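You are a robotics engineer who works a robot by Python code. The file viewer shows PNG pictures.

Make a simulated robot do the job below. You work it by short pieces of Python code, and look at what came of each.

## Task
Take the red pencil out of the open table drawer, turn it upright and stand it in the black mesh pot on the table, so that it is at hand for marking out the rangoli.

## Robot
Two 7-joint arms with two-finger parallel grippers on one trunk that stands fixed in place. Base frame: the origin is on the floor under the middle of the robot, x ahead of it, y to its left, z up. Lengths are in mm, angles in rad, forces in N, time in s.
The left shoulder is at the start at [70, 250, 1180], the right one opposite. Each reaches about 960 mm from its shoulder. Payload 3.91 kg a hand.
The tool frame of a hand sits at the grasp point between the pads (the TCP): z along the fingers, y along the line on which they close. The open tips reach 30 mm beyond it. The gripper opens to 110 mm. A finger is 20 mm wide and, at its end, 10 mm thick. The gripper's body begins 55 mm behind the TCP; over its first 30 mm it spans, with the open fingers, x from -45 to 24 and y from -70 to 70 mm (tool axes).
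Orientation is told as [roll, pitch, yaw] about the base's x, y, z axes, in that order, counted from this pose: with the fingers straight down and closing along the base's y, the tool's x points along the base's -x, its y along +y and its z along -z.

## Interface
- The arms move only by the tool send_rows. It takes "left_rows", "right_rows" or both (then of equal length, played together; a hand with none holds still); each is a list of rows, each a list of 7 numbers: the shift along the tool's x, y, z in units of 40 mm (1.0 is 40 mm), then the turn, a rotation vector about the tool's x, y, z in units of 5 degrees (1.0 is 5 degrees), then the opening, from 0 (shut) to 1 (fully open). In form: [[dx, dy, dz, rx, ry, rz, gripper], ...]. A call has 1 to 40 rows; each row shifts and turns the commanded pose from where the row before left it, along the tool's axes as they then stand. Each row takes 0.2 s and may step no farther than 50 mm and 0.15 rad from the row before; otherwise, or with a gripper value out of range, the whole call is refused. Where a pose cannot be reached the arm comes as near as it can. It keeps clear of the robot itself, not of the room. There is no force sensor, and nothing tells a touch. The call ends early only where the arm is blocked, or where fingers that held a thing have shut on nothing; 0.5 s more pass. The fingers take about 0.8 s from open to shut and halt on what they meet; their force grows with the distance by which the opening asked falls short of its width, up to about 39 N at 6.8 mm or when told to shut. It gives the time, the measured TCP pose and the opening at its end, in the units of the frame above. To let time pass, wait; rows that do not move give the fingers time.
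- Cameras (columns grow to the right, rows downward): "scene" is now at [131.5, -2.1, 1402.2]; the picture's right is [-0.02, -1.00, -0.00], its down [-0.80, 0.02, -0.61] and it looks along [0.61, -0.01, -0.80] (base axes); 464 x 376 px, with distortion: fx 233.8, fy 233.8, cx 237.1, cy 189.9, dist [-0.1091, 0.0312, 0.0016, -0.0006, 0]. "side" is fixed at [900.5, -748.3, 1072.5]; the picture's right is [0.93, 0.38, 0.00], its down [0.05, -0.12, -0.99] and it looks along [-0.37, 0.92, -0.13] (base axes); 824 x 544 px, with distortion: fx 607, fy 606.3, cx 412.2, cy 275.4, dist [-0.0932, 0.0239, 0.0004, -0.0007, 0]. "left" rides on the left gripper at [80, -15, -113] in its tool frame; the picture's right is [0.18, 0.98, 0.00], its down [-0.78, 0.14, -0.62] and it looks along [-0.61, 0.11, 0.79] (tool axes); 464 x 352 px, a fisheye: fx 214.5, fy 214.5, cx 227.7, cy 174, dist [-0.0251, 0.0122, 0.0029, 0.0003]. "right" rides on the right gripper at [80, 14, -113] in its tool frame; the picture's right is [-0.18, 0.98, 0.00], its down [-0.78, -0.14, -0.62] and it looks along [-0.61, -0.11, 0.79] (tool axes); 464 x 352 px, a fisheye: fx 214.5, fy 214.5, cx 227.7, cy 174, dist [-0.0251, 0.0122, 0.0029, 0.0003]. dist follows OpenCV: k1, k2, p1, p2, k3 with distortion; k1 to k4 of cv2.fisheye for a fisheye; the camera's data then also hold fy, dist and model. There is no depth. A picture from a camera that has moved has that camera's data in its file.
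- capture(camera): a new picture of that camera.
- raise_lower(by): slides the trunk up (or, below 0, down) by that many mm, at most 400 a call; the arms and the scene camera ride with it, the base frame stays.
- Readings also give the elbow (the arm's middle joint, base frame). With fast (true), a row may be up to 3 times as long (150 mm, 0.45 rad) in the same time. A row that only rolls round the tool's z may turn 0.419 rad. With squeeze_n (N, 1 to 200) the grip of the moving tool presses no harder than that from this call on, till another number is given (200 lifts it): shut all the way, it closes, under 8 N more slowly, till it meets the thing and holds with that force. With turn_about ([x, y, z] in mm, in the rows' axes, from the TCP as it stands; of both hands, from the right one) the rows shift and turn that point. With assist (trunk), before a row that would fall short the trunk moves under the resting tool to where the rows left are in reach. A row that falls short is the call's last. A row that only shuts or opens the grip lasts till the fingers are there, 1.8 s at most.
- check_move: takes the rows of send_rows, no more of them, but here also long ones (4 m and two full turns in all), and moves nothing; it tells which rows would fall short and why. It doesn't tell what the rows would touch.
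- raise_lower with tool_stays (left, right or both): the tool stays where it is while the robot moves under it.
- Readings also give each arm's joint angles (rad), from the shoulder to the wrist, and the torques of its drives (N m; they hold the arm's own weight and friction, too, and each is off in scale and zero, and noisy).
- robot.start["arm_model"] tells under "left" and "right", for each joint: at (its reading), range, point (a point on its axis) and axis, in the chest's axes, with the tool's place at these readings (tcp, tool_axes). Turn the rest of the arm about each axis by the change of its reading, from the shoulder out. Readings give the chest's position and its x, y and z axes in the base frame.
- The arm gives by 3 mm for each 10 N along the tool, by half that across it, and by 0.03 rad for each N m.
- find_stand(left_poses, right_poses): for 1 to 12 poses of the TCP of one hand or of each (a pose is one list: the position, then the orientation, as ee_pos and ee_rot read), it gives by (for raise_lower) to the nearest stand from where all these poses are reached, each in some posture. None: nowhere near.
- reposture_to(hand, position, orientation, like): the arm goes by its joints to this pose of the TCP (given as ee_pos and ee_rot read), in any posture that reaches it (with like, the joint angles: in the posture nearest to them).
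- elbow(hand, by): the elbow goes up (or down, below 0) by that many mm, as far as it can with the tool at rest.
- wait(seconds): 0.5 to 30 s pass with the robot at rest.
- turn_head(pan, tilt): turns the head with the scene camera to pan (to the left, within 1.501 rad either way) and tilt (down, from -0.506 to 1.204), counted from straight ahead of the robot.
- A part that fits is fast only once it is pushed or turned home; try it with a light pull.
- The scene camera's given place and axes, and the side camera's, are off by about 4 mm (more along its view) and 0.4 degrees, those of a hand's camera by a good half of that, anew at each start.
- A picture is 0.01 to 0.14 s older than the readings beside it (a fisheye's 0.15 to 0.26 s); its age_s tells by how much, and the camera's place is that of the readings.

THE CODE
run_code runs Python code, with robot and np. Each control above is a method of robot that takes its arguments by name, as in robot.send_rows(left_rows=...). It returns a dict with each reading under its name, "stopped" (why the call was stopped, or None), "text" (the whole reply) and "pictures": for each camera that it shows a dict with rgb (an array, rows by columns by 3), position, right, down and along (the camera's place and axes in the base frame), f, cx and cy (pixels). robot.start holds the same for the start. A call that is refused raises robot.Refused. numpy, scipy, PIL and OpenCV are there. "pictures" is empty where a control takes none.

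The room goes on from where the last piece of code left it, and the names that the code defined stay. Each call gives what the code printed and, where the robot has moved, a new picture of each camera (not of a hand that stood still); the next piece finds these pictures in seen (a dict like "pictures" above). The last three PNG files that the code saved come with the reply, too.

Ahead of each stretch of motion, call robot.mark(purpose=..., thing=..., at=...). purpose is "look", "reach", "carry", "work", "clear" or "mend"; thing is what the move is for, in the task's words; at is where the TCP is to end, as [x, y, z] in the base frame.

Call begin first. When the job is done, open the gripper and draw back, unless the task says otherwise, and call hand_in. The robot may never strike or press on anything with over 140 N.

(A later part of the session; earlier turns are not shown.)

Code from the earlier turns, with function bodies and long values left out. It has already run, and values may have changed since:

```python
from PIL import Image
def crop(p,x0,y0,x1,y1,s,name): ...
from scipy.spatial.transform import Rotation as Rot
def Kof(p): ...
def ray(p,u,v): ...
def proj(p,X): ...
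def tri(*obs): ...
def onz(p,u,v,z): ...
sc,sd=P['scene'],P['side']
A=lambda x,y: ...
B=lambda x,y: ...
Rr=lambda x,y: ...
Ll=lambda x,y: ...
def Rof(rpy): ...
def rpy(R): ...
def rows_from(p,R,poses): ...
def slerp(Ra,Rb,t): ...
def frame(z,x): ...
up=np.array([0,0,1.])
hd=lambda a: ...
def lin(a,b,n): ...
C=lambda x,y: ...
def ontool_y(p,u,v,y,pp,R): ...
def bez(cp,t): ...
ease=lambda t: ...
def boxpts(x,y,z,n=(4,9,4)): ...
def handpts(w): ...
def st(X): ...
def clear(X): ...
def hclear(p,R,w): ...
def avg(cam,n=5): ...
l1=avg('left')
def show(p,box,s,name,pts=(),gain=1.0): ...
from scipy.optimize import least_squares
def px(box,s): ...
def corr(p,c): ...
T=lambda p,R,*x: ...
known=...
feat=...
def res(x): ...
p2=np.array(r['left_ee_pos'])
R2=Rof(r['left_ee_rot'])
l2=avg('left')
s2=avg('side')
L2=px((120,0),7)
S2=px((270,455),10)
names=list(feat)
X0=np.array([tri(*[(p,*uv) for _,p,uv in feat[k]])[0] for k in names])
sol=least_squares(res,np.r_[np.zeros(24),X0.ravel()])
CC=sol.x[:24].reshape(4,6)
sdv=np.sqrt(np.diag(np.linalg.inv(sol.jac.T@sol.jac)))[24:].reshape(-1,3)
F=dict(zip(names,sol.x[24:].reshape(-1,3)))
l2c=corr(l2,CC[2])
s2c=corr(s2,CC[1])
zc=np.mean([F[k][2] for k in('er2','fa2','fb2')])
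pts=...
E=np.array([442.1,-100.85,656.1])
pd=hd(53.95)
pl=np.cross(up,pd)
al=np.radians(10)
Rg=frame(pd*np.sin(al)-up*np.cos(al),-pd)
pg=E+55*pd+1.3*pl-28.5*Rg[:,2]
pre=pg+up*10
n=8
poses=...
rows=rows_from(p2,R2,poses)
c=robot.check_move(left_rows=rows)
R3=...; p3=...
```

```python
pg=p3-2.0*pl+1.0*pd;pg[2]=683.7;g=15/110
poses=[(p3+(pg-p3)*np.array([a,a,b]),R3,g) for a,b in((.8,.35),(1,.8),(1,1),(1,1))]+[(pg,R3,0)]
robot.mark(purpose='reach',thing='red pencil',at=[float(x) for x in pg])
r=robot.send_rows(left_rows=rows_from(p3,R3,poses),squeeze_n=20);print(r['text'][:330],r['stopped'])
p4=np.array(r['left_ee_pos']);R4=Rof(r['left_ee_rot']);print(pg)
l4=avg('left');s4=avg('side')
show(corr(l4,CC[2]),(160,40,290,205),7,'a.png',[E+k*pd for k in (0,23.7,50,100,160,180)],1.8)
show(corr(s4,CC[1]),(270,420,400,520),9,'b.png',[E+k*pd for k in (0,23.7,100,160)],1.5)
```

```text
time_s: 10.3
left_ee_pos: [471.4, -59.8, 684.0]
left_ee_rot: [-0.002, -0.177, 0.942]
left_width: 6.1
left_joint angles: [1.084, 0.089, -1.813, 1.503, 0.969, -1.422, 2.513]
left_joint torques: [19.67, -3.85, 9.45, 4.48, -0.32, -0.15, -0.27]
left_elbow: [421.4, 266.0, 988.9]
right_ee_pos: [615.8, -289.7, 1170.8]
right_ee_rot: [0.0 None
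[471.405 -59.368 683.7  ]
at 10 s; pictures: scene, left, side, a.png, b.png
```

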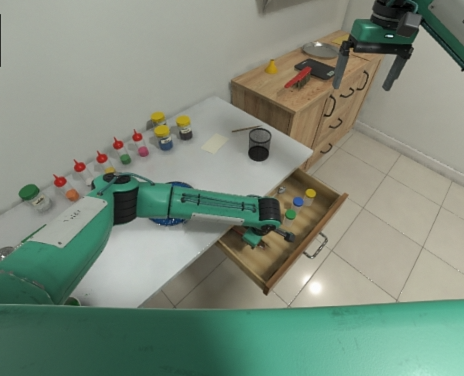

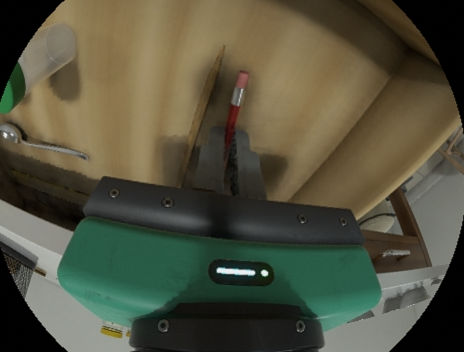

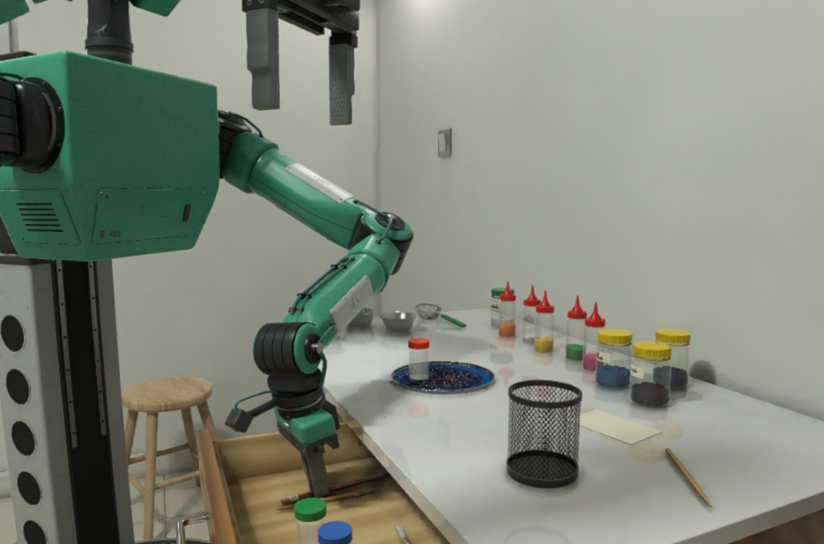

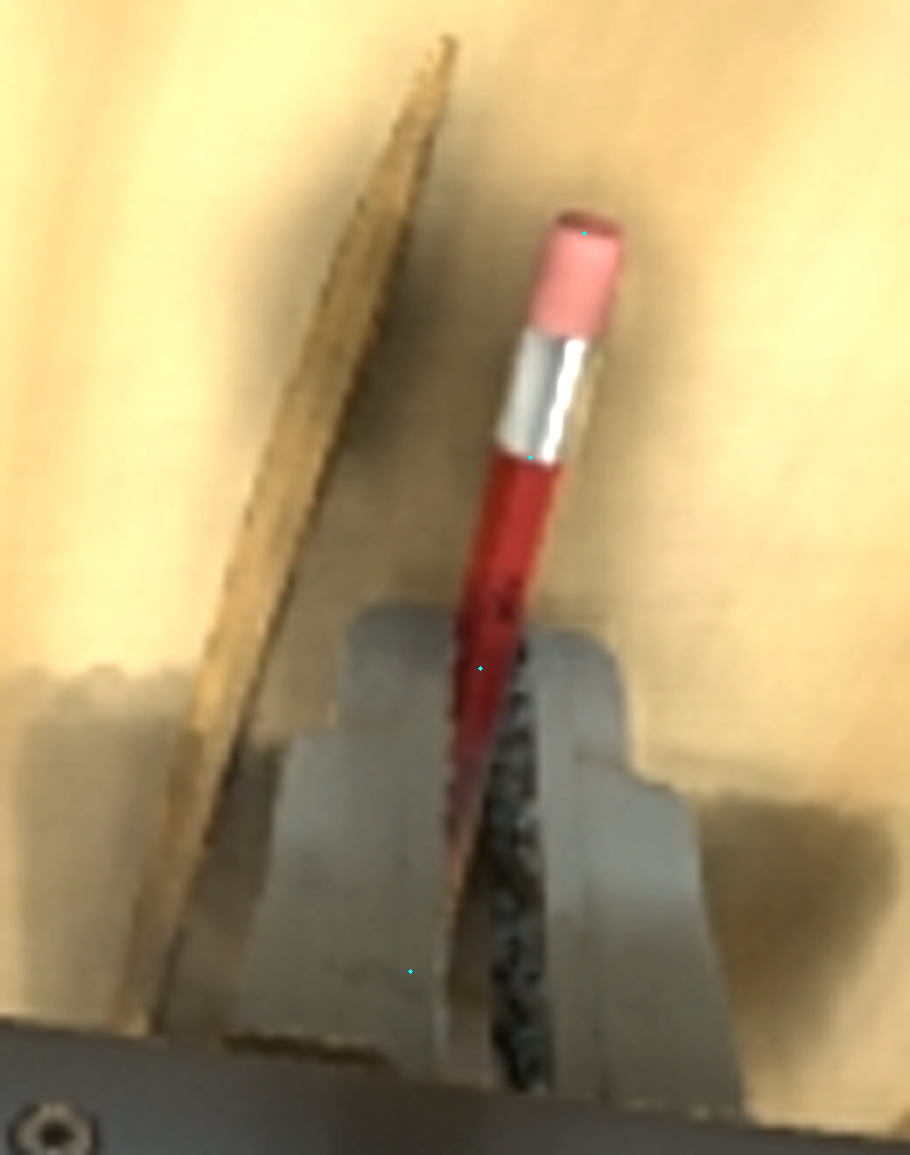

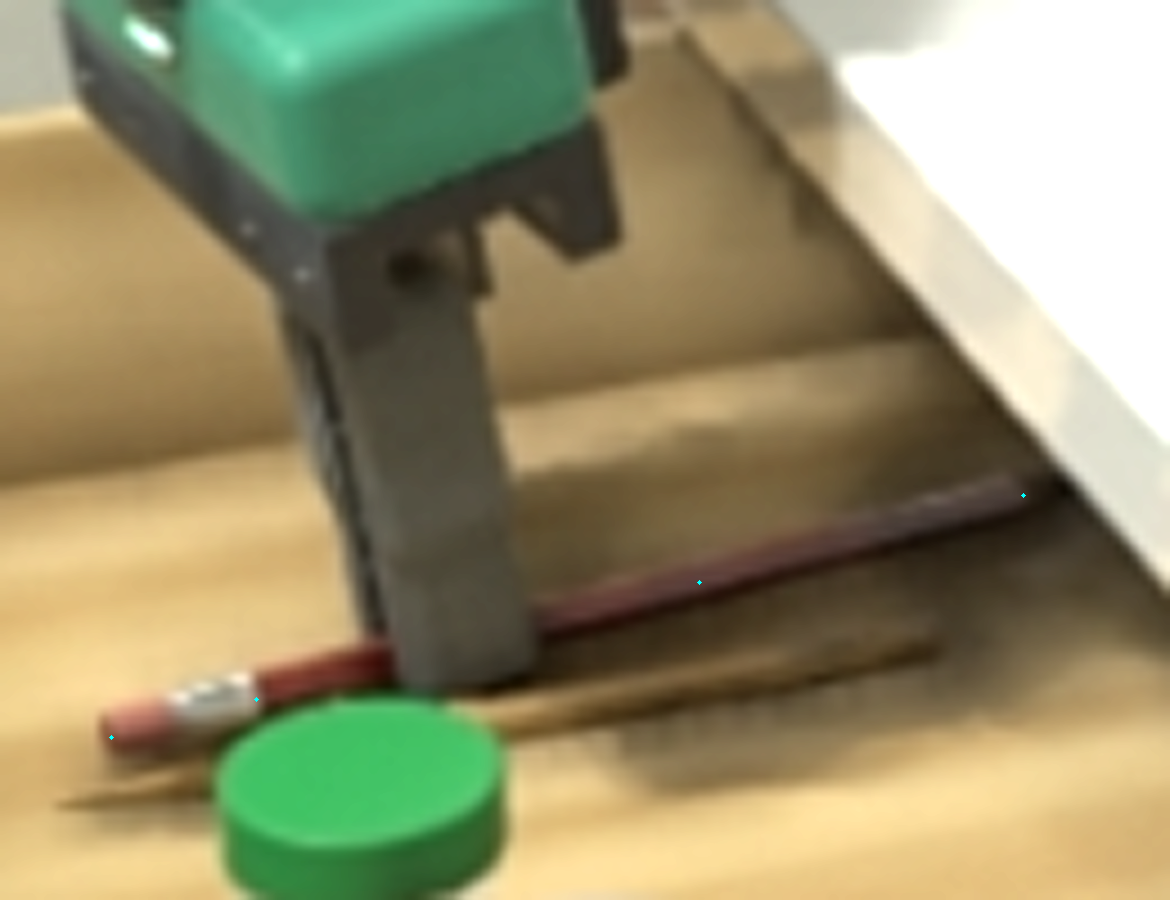

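```python
from scipy.interpolate import CubicSpline
G0=E+55*pd;gt=R4.T@(G0-p4);dt=R4.T@pd;print(gt,dt)
pot=np.array([793.7,-91.3,0]);az=-65;yawF=(az+180)-53.95
def pose_of(k):
    R=Rot.from_rotvec(up*np.radians(k[4])).as_matrix()@Rot.from_rotvec(pl*np.radians(k[3])).as_matrix()@R4
    return k[:3]-R@gt,R
K=np.array([[*G0,0,0],[*(G0-22*pd+28*up),6,0],[*(G0-60*pd+78*up),20,0],[*(G0-76*pd+140*up),35,2],[*(G0-50*pd+245*up+[20,0,0]),56,16],[620,-92,1005,76,44],[*(pot+1015*up),82,yawF]])
u=np.r_[0,np.cumsum(np.linalg.norm(np.diff(K[:,:3],axis=0),axis=1))];sp=CubicSpline(u,K,bc_type='natural')
def seg(a,b,n): return [(*pose_of(sp(a+(b-a)*ease(i/n))),0) for i in range(1,n+1)]
pa,pb=seg(0,u[3],12),seg(u[3],u[-1],20)
for p,R,g in pa+pb:
    pen=np.array([p+R@(gt+dt*k) for k in np.linspace(-55,135,39)])
    print(p.round(),'tip',st(pen[-1])[0].round(),clear(pen),hclear(p,R,7))
fin=[(*pose_of(np.array([*(pot+hd(az)*a+z*up),th,yawF])),0) for a,z,th in((20,950,78),(38,882,75))]
print(robot.check_move(left_rows=rows_from(p4,R4,pa+pb+fin))['text'])
scc=corr(sc,CC[0]);sdc=corr(sd,CC[1])
print('vial',tri((scc,170,201),(sdc,419,341)),'jars',tri((scc,183,120),(sdc,652,346)),tri((scc,162,130),(sdc,615,333)))
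```

```text
[ 0.416 -0.414 28.269] [-0.984 -0.     0.176]
[471. -61. 686.] tip [  77. -355.  657.] {'table': 64.2, 'wall': 64.6, 'front': 68.6} {'table': 20.9, 'wall': 25.0, 'front': 40.0}
[468. -64. 693.] tip [  72. -355.  661.] {'table': 59.1, 'wall': 65.4, 'front': 63.8} {'table': 23.8, 'wall': 30.2, 'front': 47.8}
[464. -70. 703.] tip [  64. -357.  666.] {'table': 51.7, 'wall': 66.6, 'front': 56.0} {'table': 28.6, 'wall': 39.4, 'front': 61.1}
[459. -77. 716.] tip [  53. -358.  672.] {'table': 43.5, 'wall': 68.5, 'front': 45.8} {'table': 37.3, 'wall': 52.0, 'front': 69.6}
[452. -86. 731.] tip [  39. -361.  677.] {'table': 36.6, 'wall': 70.8, 'front': 33.9} {'table': 48.7, 'wall': 65.1, 'front': 74.1}
[446. -95. 748.] tip [  24. -363.  683.] {'table': 31.3, 'wall': 73.3, 'front': 22.2} {'table': 60.9, 'wall': 72.9, 'front': 61.9}
[ 441. -101.  765.] tip [   9. -365.  689.] {'table': 27.2, 'wall': 75.3, 'front': 24.7} {'table': 72.7, 'wall': 75.5, 'front': 51.0}
[ 438. -106.  783.] tip [  -3. -366.  697.] {'table': 23.5, 'wall': 76.5, 'front': 42.3} {'table': 83.6, 'wall': 80.9, 'front': 48.0}
[ 436. -108.  799.] tip [ -12. -367.  706.] {'table': 20.1, 'wall': 76.8, 'front': 57.2} {'table': 92.8, 'wall': 88.3, 'front': 54.3}
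[ 436. -108.  811.] tip [ -17. -367.  713.] {'table': 19.6, 'wall': 76.6, 'front': 68.4} {'table': 99.6, 'wall': 95.4, 'front': 63.3}
[ 436. -108.  819.] tip [ -20. -366.  717.] {'table': 20.6, 'wall': 76.3, 'front': 75.4} {'table': 103.9, 'wall': 100.3, 'front': 70.0}
[ 436. -107.  822.] tip [ -21. -366.  719.] {'table': 21.2, 'wall': 76.2, 'front': 77.7} {'table': 105.3, 'wall': 102.1, 'front': 72.5}
[ 436. -107.  824.] tip [ -22. -366.  720.] {'table': 21.8, 'wall': 76.0, 'front': 80.2} {'table': 106.8, 'wall': 104.0, 'front': 75.1}
[ 437. -106.  833.] tip [ -24. -365.  725.] {'table': 24.0, 'wall': 75.5, 'front': 87.4} {'table': 111.2, 'wall': 109.9, 'front': 83.3}
[ 439. -103.  846.] tip [ -26. -364.  734.] {'table': 26.5, 'wall': 75.1, 'front': 99.1} {'table': 118.5, 'wall': 120.1, 'front': 96.8}
[444. -98. 864.] tip [ -28. -363.  746.] {'table': 28.0, 'wall': 76.3, 'front': 114.6} {'table': 128.5, 'wall': 134.9, 'front': 114.4}
[452. -91. 885.] tip [ -27. -362.  762.] {'table': 27.4, 'wall': 81.3, 'front': 133.1} {'table': 138.3, 'wall': 154.4, 'front': 137.3}
[464. -82. 909.] tip [ -24. -363.  780.] {'table': 31.5, 'wall': 92.4, 'front': 152.9} {'table': 147.7, 'wall': 177.9, 'front': 164.5}
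[481. -73. 933.] tip [ -18. -370.  799.] {'table': 44.1, 'wall': 110.3, 'front': 171.7} {'table': 161.1, 'wall': 204.7, 'front': 194.0}
[503. -68. 956.] tip [ -10. -383.  819.] {'table': 60.9, 'wall': 134.0, 'front': 188.2} {'table': 177.6, 'wall': 233.7, 'front': 223.9}
[530. -65. 977.] tip [   0. -404.  838.] {'table': 78.8, 'wall': 161.6, 'front': 206.3} {'table': 195.5, 'wall': 254.3, 'front': 253.0}
[560. -65. 995.] tip [  14. -429.  854.] {'table': 95.2, 'wall': 191.3, 'front': 226.2} {'table': 213.1, 'wall': 272.2, 'front': 280.3}
[ 593.  -66. 1009.] tip [  30. -457.  867.] {'table': 108.2, 'wall': 220.9, 'front': 246.9} {'table': 228.1, 'wall': 289.0, 'front': 304.8}
[ 626.  -67. 1018.] tip [  49. -486.  876.] {'table': 117.2, 'wall': 248.4, 'front': 267.3} {'table': 238.3, 'wall': 303.9, 'front': 326.3}
[ 658.  -67. 1024.] tip [  68. -512.  881.] {'table': 122.2, 'wall': 272.6, 'front': 286.8} {'table': 242.3, 'wall': 313.9, 'front': 344.8}
[ 688.  -67. 1026.] tip [  88. -536.  883.] {'table': 124.4, 'wall': 293.7, 'front': 304.9} {'table': 243.0, 'wall': 317.5, 'front': 360.8}
[ 715.  -67. 1026.] tip [ 106. -557.  884.] {'table': 124.8, 'wall': 311.8, 'front': 321.2} {'table': 242.4, 'wall': 321.4, 'front': 374.6}
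[ 738.  -67. 1026.] tip [ 122. -575.  883.] {'table': 124.3, 'wall': 327.7, 'front': 335.4} {'table': 241.1, 'wall': 325.6, 'front': 386.4}
[ 757.  -67. 1025.] tip [ 135. -589.  883.] {'table': 123.6, 'wall': 340.9, 'front': 346.9} {'table': 239.8, 'wall': 329.6, 'front': 394.5}
[ 771.  -67. 1024.] tip [ 145. -600.  882.] {'table': 122.9, 'wall': 350.9, 'front': 355.5} {'table': 238.7, 'wall': 332.9, 'front': 399.4}
[ 779.  -67. 1024.] tip [ 151. -606.  881.] {'table': 122.5, 'wall': 357.2, 'front': 360.7} {'table': 238.0, 'wall': 335.0, 'front': 402.5}
[ 782.  -67. 1023.] tip [ 153. -608.  881.] {'table': 122.3, 'wall': 359.3, 'front': 362.5} {'table': 237.8, 'wall': 335.6, 'front': 403.5}
every row is in reach
vial (array([527.9, 197.8, 824.7]), [0.6, 0.6]) jars (array([904.2, 204. , 846.4]), [1.6, 1.6]) (array([844.8, 277.1, 846.2]), [1.6, 1.6])
at 10 s; pictures: scene, side
```

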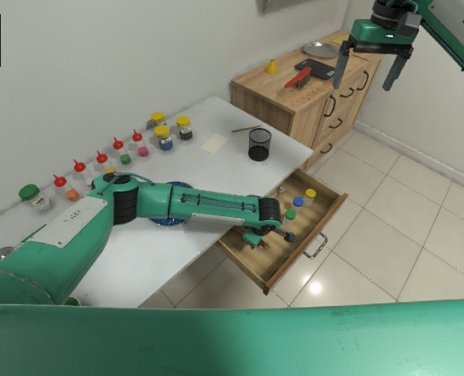

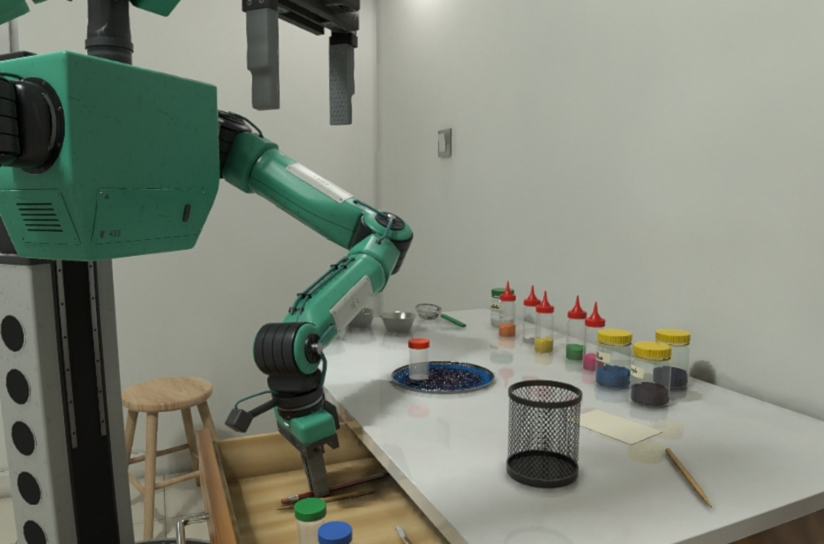

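```python
robot.mark(purpose='carry',thing='red pencil',at=[float(x) for x in fin[-1][0]])
r=robot.send_rows(left_rows=rows_from(p4,R4,pa));print(r['text'][:330],r['stopped'])
p5=np.array(r['left_ee_pos']);R5=Rof(r['left_ee_rot']);print(pa[-1][0],rpy(pa[-1][1]))
l5=avg('left');s5=avg('side')
penpts=lambda p,R,ks=(0,23.7,100,160,180):[p+R@(gt+dt*(k-55)) for k in ks]
show(corr(l5,CC[2]),(160,40,290,205),5,'a.png',penpts(p5,R5),1.5)
show(corr(s5,CC[1]),(270,350,410,480),8,'b.png',penpts(p5,R5),1.4)
```

```text
time_s: 13.0
left_ee_pos: [437.4, -107.5, 822.9]
left_ee_rot: [0.002, 0.432, 0.979]
left_width: 6.1
left_joint angles: [1.07, 0.241, -1.48, 1.721, 1.372, -1.281, 2.391]
left_joint torques: [20.12, -2.25, 10.47, 5.31, 0.05, 0.33, -0.27]
left_elbow: [416.2, 326.4, 994.3]
right_ee_pos: [615.7, -289.8, 1170.8]
right_ee_rot: [0.002,  None
[ 436.219 -107.408  821.575] [-0.002  0.434  0.977]
at 13 s; pictures: scene, left, side, a.png, b.png
```

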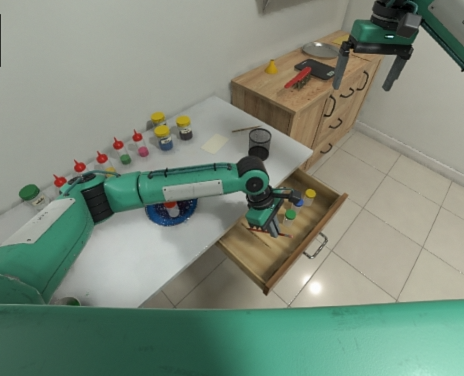

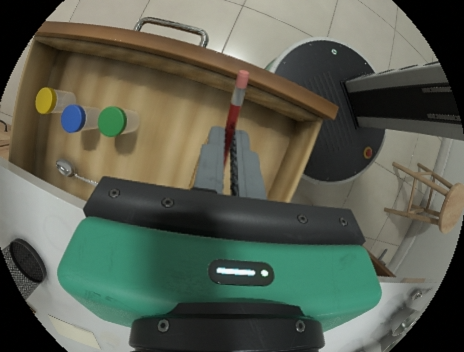

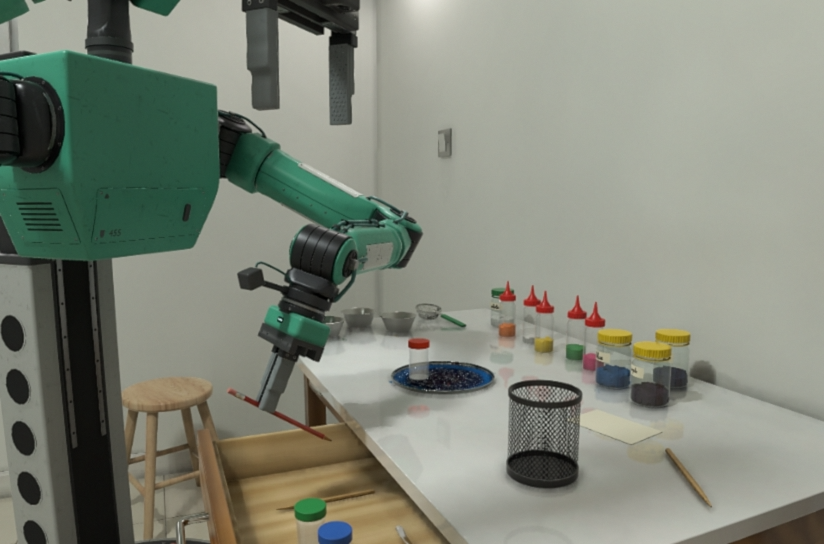

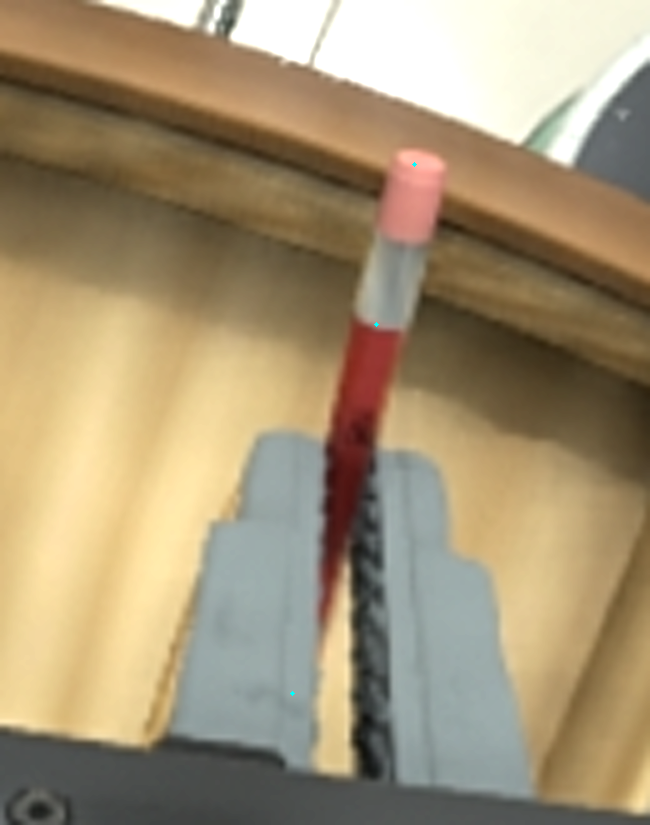

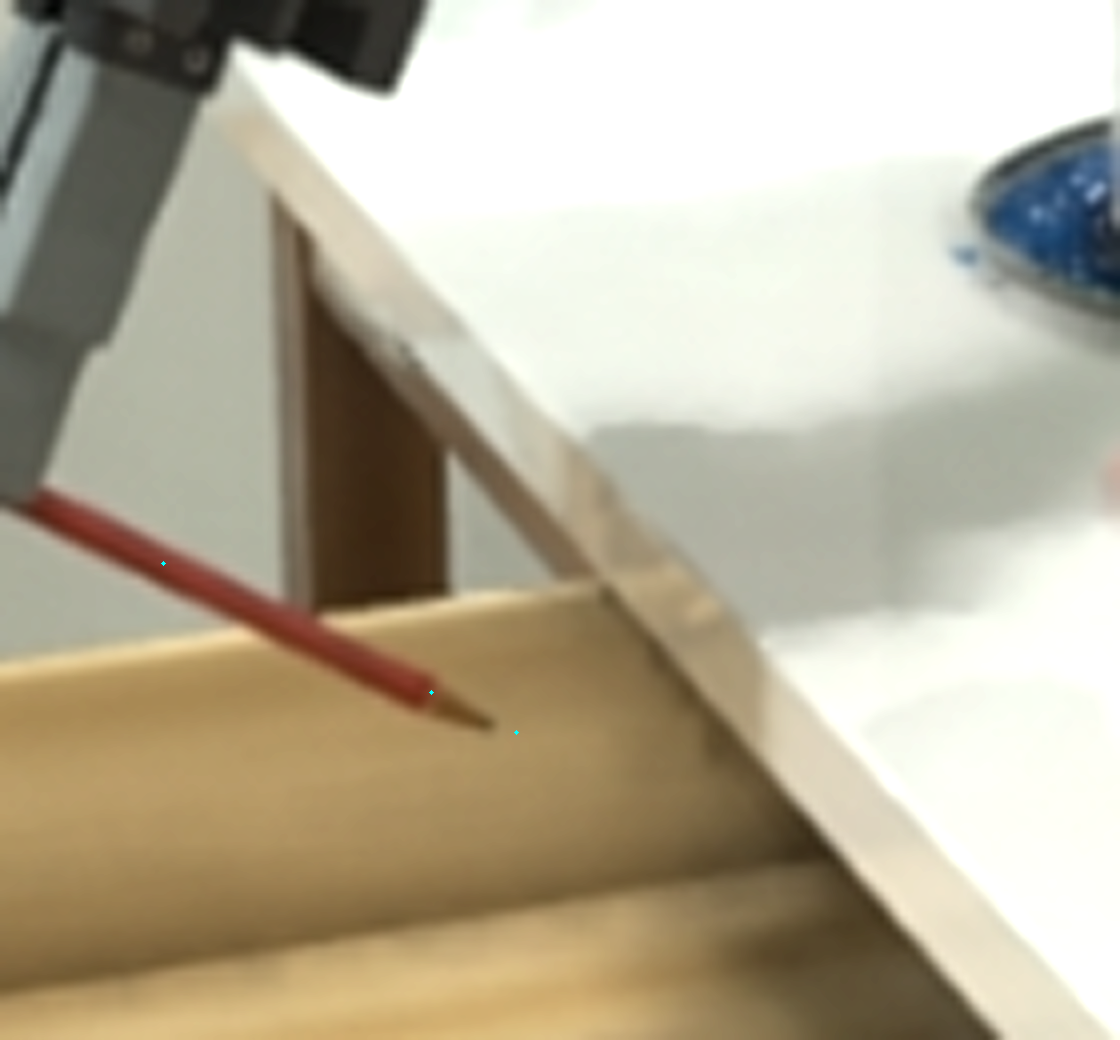

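```python
K[-1]=[*(pot+14*hd(az)+1002*up),82,yawF];K[-2,2]=1000
u=np.r_[0,np.cumsum(np.linalg.norm(np.diff(K[:,:3],axis=0),axis=1))];sp=CubicSpline(u,K,bc_type='natural')
pb=seg(u[3],u[-1],20)
print(np.array([penpts(p,R,(175,))[0] for p,R,g in pb]).round())
rows=rows_from(pa[-1][0],pa[-1][1],pb)
c=robot.check_move(left_rows=rows);print(c['text'])
if 'every row is in reach' in c['text']:
    robot.mark(purpose='carry',thing='red pencil',at=[float(x) for x in fin[-1][0]])
    r=robot.send_rows(left_rows=rows);print(r['text'][:330],r['stopped'])
    p6=np.array(r['left_ee_pos']);R6=Rof(r['left_ee_rot']);print(pb[-1][0],rpy(pb[-1][1]))
    l6=avg('left');s6=avg('side');c6=avg('scene')
    ring=[pot+41*hd(a)+z*up for a in range(0,360,30) for z in(859,757)]
    show(corr(c6,CC[0]),(220,70,310,175),10,'a.png',penpts(p6,R6,(0,100,160,175))+ring,1.2)
    show(corr(s6,CC[1]),(470,200,630,500),4,'b.png',penpts(p6,R6,(0,100,160,175))+ring,1.2)
```

```text
[[484. -37. 729.]
 [482. -38. 735.]
 [480. -39. 744.]
 [479. -38. 757.]
 [479. -36. 773.]
 [484. -34. 792.]
 [494. -34. 812.]
 [511. -37. 832.]
 [535. -43. 851.]
 [564. -51. 867.]
 [596. -59. 879.]
 [630. -66. 886.]
 [664. -72. 890.]
 [695. -77. 890.]
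 [723. -81. 889.]
 [747. -84. 888.]
 [767. -86. 886.]
 [781. -88. 884.]
 [790. -89. 883.]
 [793. -89. 883.]]
every row is in reach
time_s: 17.5
left_ee_pos: [789.3, -79.8, 1011.9]
left_ee_rot: [0.004, 1.251, 2.01]
left_width: 6.1
left_joint angles: [1.082, 0.201, -0.939, 1.157, 1.56, -0.677, 2.466]
left_joint torques: [26.73, -0.92, 8.76, 7.21, 0.05, 0.87, -0.24]
left_elbow: [423.5, 312.8, 1005.2]
right_ee_pos: [615.4, -289.1, 1171.2]
right_ee_rot: [0.002,  None
[ 787.785  -79.723 1010.407] [-0.001  1.254  2.008]
at 17 s; pictures: scene, left, side, a.png, b.png
```

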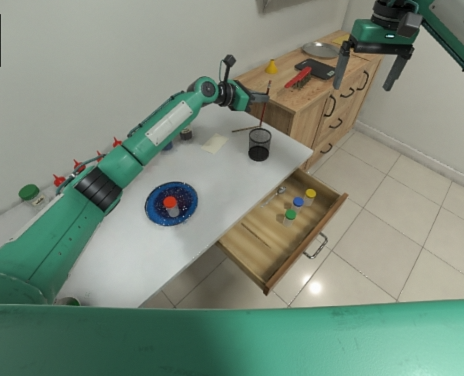

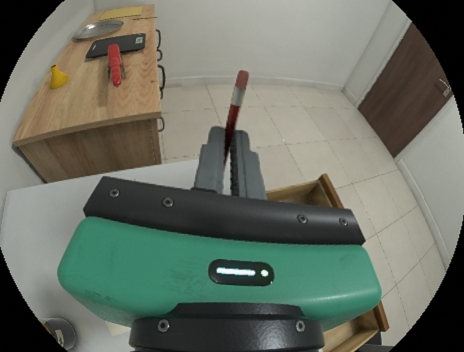

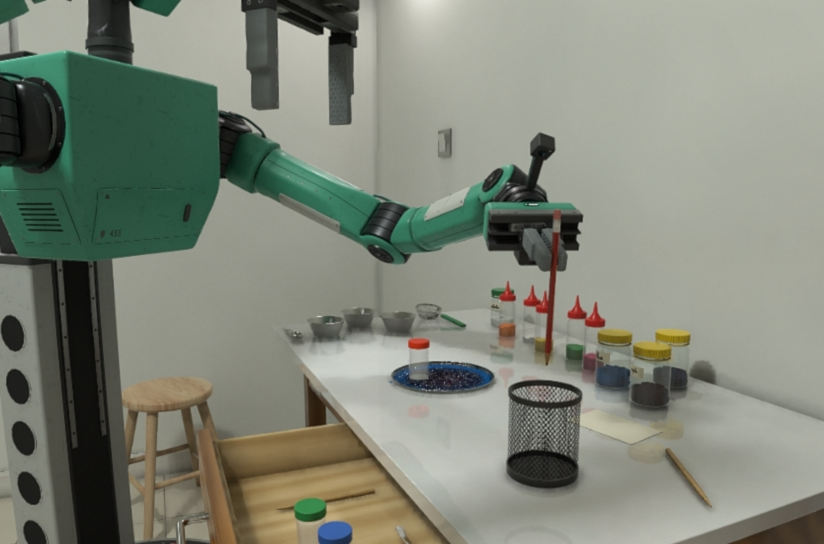

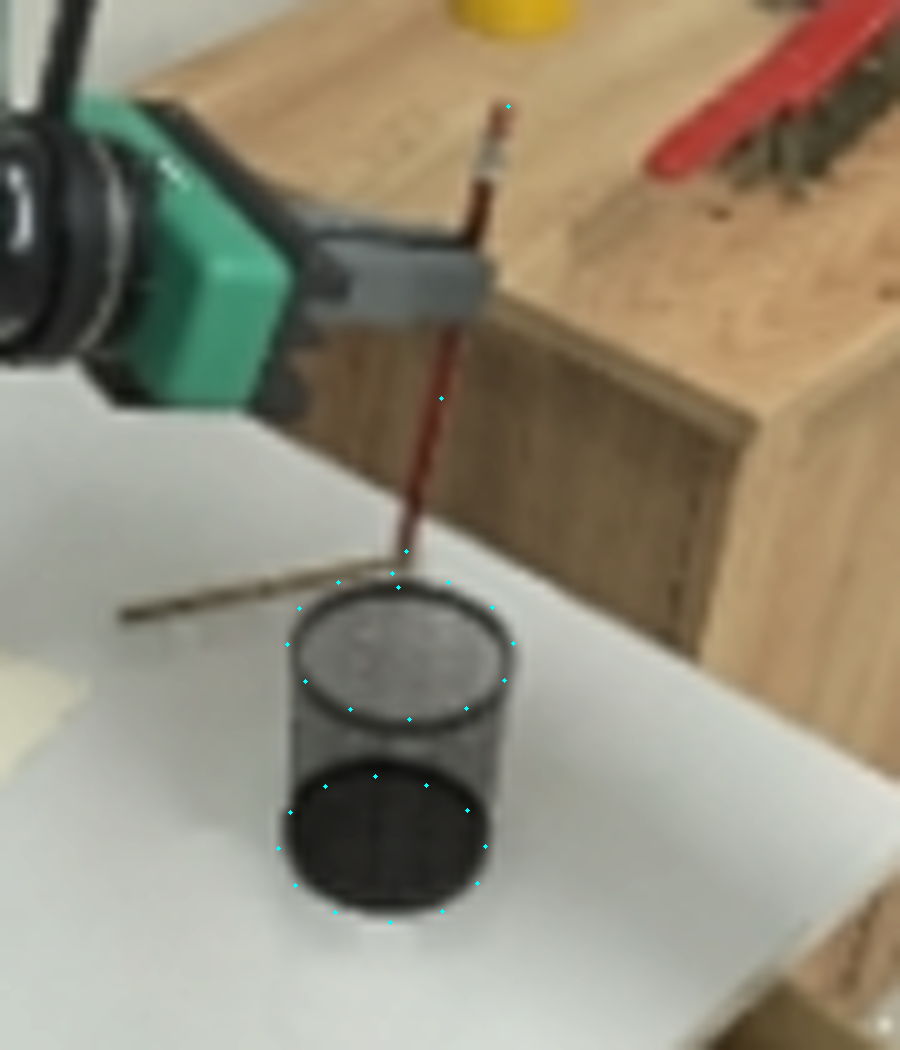

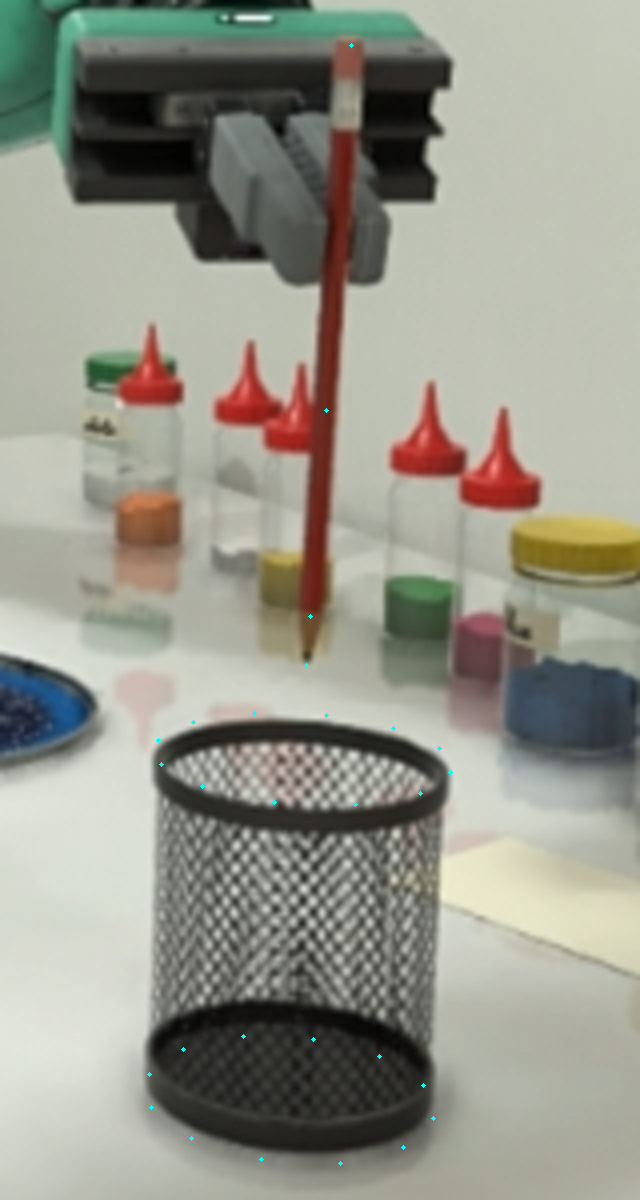

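```python
S6=px((470,200),4);C6=px((220,70),10)
pp=penpts(p6,R6,(0,23.7,160,175))
known+= [(1,s6,S6(348,42),pp[0]),(1,s6,S6(344,129),pp[1]),(1,s6,S6(307,663),pp[3]),(0,c6,C6(505,102),pp[0]),(0,c6,C6(487,180),pp[1])]
sol=least_squares(res,sol.x);CC=sol.x[:24].reshape(4,6);print(CC,abs(sol.fun).max())
F=dict(zip(names,sol.x[24:].reshape(-1,3)));print(F['pottop'],F['potbot'],F['corner'])
s6c=corr(s6,CC[1]);c6c=corr(c6,CC[0])
def oz(p,uv,z):
    o,d=ray(p,*uv);return (o+d*(z-o[2])/d[2])[:2]
def rp(x):
    c=x[:2];R,zt,zb=x[2:];f=lambda p,uv,z,rr=R:np.linalg.norm(oz(p,uv,z)-c)-rr
    return [f(s6c,S6(153,757),zt),f(s6c,S6(449,770),zt),.4*f(s6c,S6(305,718),zt),.4*f(s6c,S6(300,811),zt),.45*f(s6c,S6(300,1146),zb),f(s6c,S6(146,1075),zb),f(s6c,S6(434,1092),zb),
      .4*f(c6c,C6(288,655),zt),.4*f(c6c,C6(516,655),zt),.3*f(c6c,C6(400,578),zt),.3*f(c6c,C6(388,913),zb),.4*f(c6c,C6(282,835),zb+4),.4*f(c6c,C6(492,835),zb+4)]
so=least_squares(rp,[794,-91,41,857,759]);print(so.x,so.fun)
print('floor back edge',[ (z,round(np.linalg.norm(oz(s6c,S6(295,1027),z)-so.x[:2]),1)) for z in(759,761,763,765)])
show(s6c,(500,435,590,495),12,'a.png',[],2.2)
```

```text
[[-1.055  1.259 -3.433 -0.182 -0.315 -0.161]
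 [ 1.164  0.114 -4.219  0.07  -0.165  0.176]
 [ 2.627  2.039  1.064 -0.165 -0.144 -0.288]
 [ 0.614 -0.252 -0.061  0.07   0.014  0.13 ]] 2.204142300504728
[793.82  -92.018 855.259] [793.811 -91.979 761.445] [ 813.002 -316.799  755.816]
[793.61  -92.781  40.91  857.053 761.904] [-0.034 -0.115  0.423  0.346  0.01  -0.303 -0.057  0.267  0.125 -0.3
  0.144 -0.088  0.305]
floor back edge [(759, np.float64(43.3)), (761, np.float64(38.8)), (763, np.float64(34.2)), (765, np.float64(29.7))]
at 17 s; pictures: a.png
```

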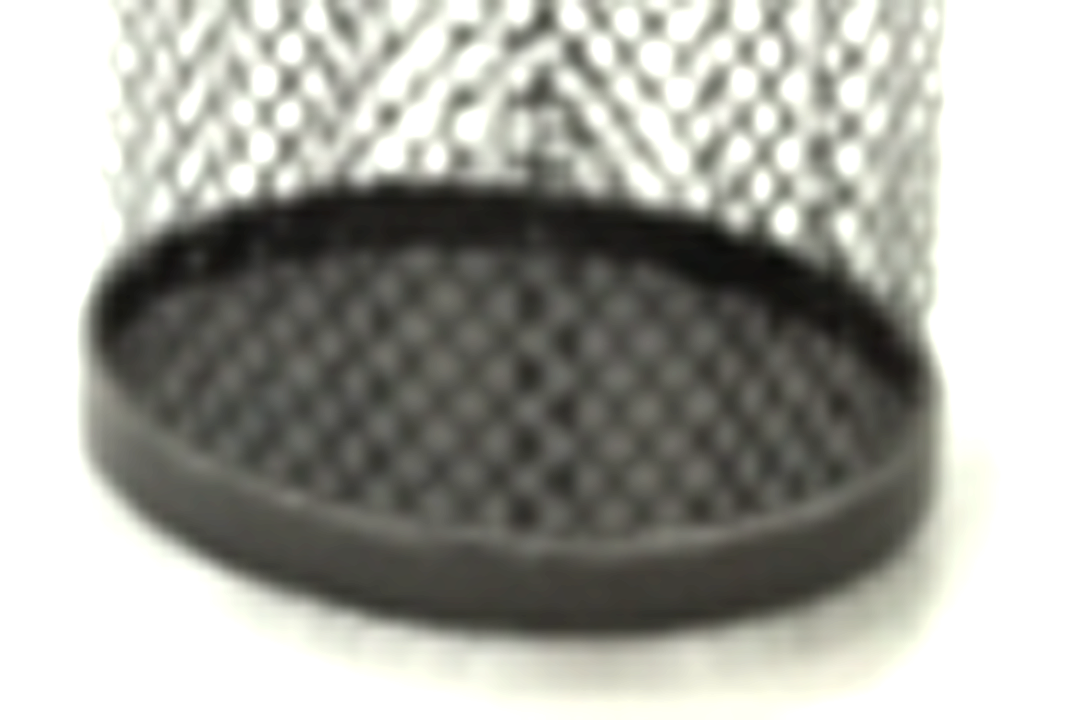

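```python
pot=np.array([793.6,-92.5,0]);tt=gt+dt*120
Rf=pose_of(np.array([0,0,0,75,yawF]))[1]
t0=p6+R6@tt;t1=pot+5*hd(az)+764*up;n=11
poses=[]
for i in range(1,n+1):
    e=ease(i/n);R=slerp(R6,Rf,e);poses.append((t0+(t1-t0)*e-R@tt,R,0))
H=np.vstack(list(handpts(35).values()))@Rf.T+poses[-1][0]
print('hand-pot',np.hypot(np.maximum(0,np.linalg.norm(H[:,:2]-pot[:2],axis=1)-41),np.maximum(0,H[:,2]-857)).min())
rows=rows_from(p6,R6,poses)
c=robot.check_move(left_rows=rows);print(c['text'])
if 'every row is in reach' in c['text']:
    robot.mark(purpose='carry',thing='red pencil',at=[float(x) for x in poses[-1][0]])
    r=robot.send_rows(left_rows=rows);print(r['text'][:330],r['stopped'])
    p7=np.array(r['left_ee_pos']);R7=Rof(r['left_ee_rot']);print(poses[-1][0],'tip',p7+R7@tt)
    s7=avg('side');c7=avg('scene')
    show(corr(c7,CC[0]),(220,70,310,175),8,'a.png',penpts(p7,R7,(0,100,160,175)),1.3)
    show(corr(s7,CC[1]),(480,300,630,500),6,'b.png',penpts(p7,R7,(0,100,160,175)),1.5)
```

```text
hand-pot 12.738226725462823
every row is in reach
time_s: 20.6
left_ee_pos: [797.8, -100.9, 892.3]
left_ee_rot: [-0.001, 1.138, 2.015]
left_width: 6.1
left_joint angles: [1.012, 0.087, -0.974, 0.92, 1.574, -0.651, 2.278]
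left_joint torques: [26.37, -2.86, 6.82, 8.08, 0.05, 0.64, -0.19]
left_elbow: [414.3, 267.9, 977.5]
right_ee_pos: [615.5, -289.2, 1171.1]
right_ee_rot: [0.002, None
[ 797.525 -102.025  891.545] tip [796.278 -96.613 764.726]
at 21 s; pictures: scene, left, side, a.png, b.png
```

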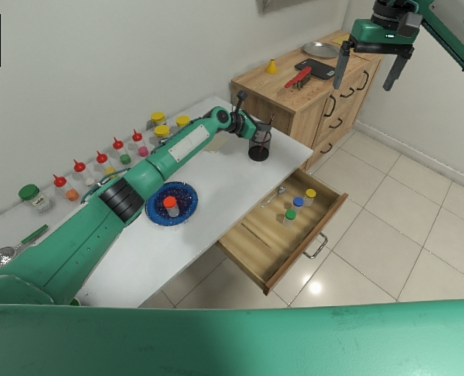

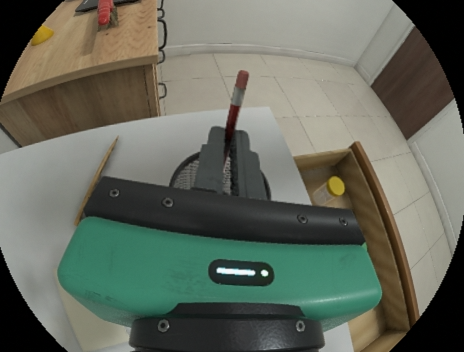

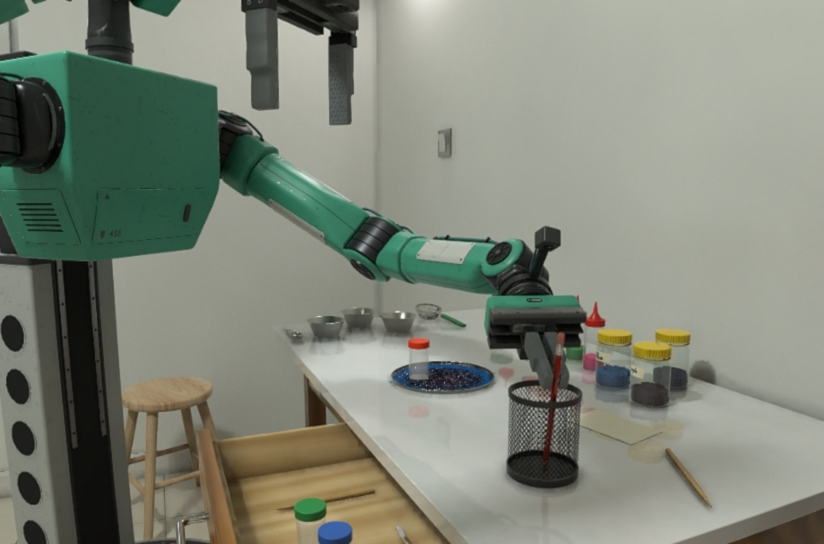

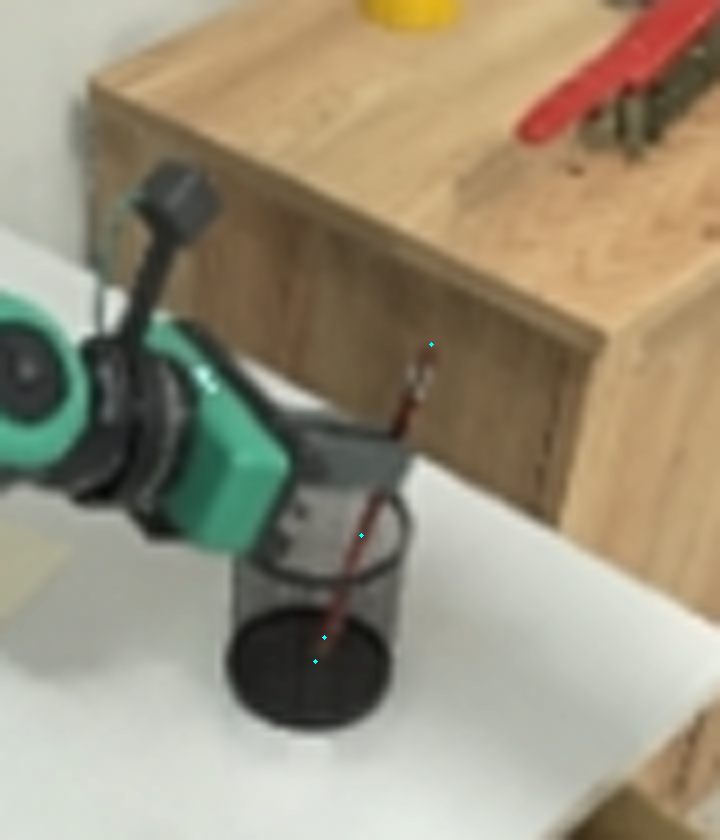

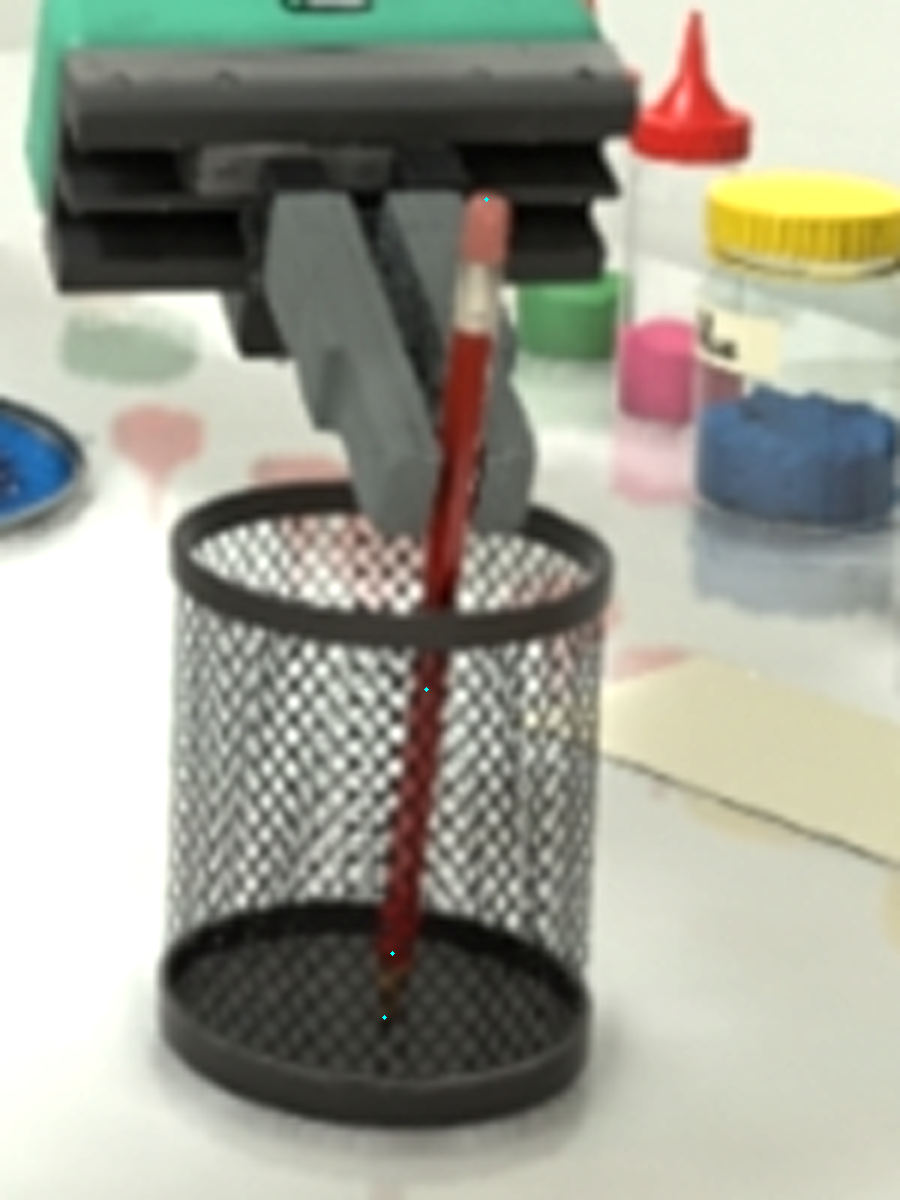

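```python
q=p7-1.5*up;end=q-115*R7[:,2]+55*up;n=8
poses=[(q,R7,0),(q,R7,.3)]+[(bez([q,q-55*R7[:,2]+8*up,end],ease(i/n)),R7,.3+.7*ease((i-2)/(n-2))) for i in range(1,n+1)]
rows=rows_from(p7,R7,poses)
c=robot.check_move(left_rows=rows);print(c['text'])
if 'every row is in reach' in c['text']:
    robot.mark(purpose='clear',thing='red pencil',at=[float(x) for x in end])
    r=robot.send_rows(left_rows=rows);print(r['text'][:330],r['stopped'])
    s8=avg('side');c8=avg('scene');s9=avg('side')
    print('change',np.abs(s8['rgb'][320:495,480:630].astype(int)-s9['rgb'][320:495,480:630]).max())
    show(c8,(200,80,360,300),5,'a.png',[],1.2)
    show(s9,(470,300,640,500),5,'b.png',[],1.3)
    Image.fromarray(np.vstack([sd['rgb'][270:,180:],s9['rgb'][270:,180:]])).resize((1288,1096)).save('c.png')
```

```text
every row is in reach
time_s: 23.8
left_ee_pos: [753.3, -6.7, 991.5]
left_ee_rot: [-0.01, 1.139, 2.0]
left_width: 109.8
left_joint angles: [1.047, 0.396, -0.976, 1.372, 1.508, -0.75, 2.595]
left_joint torques: [24.84, -0.07, 10.02, 6.45, 0.06, 0.88, -0.32]
left_elbow: [401.8, 388.8, 1001.7]
right_ee_pos: [615.5, -288.7, 1171.2]
right_ee_rot: [0.0, 0. None
change 2
at 24 s; pictures: scene, left, side, a.png, b.png, c.png
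```

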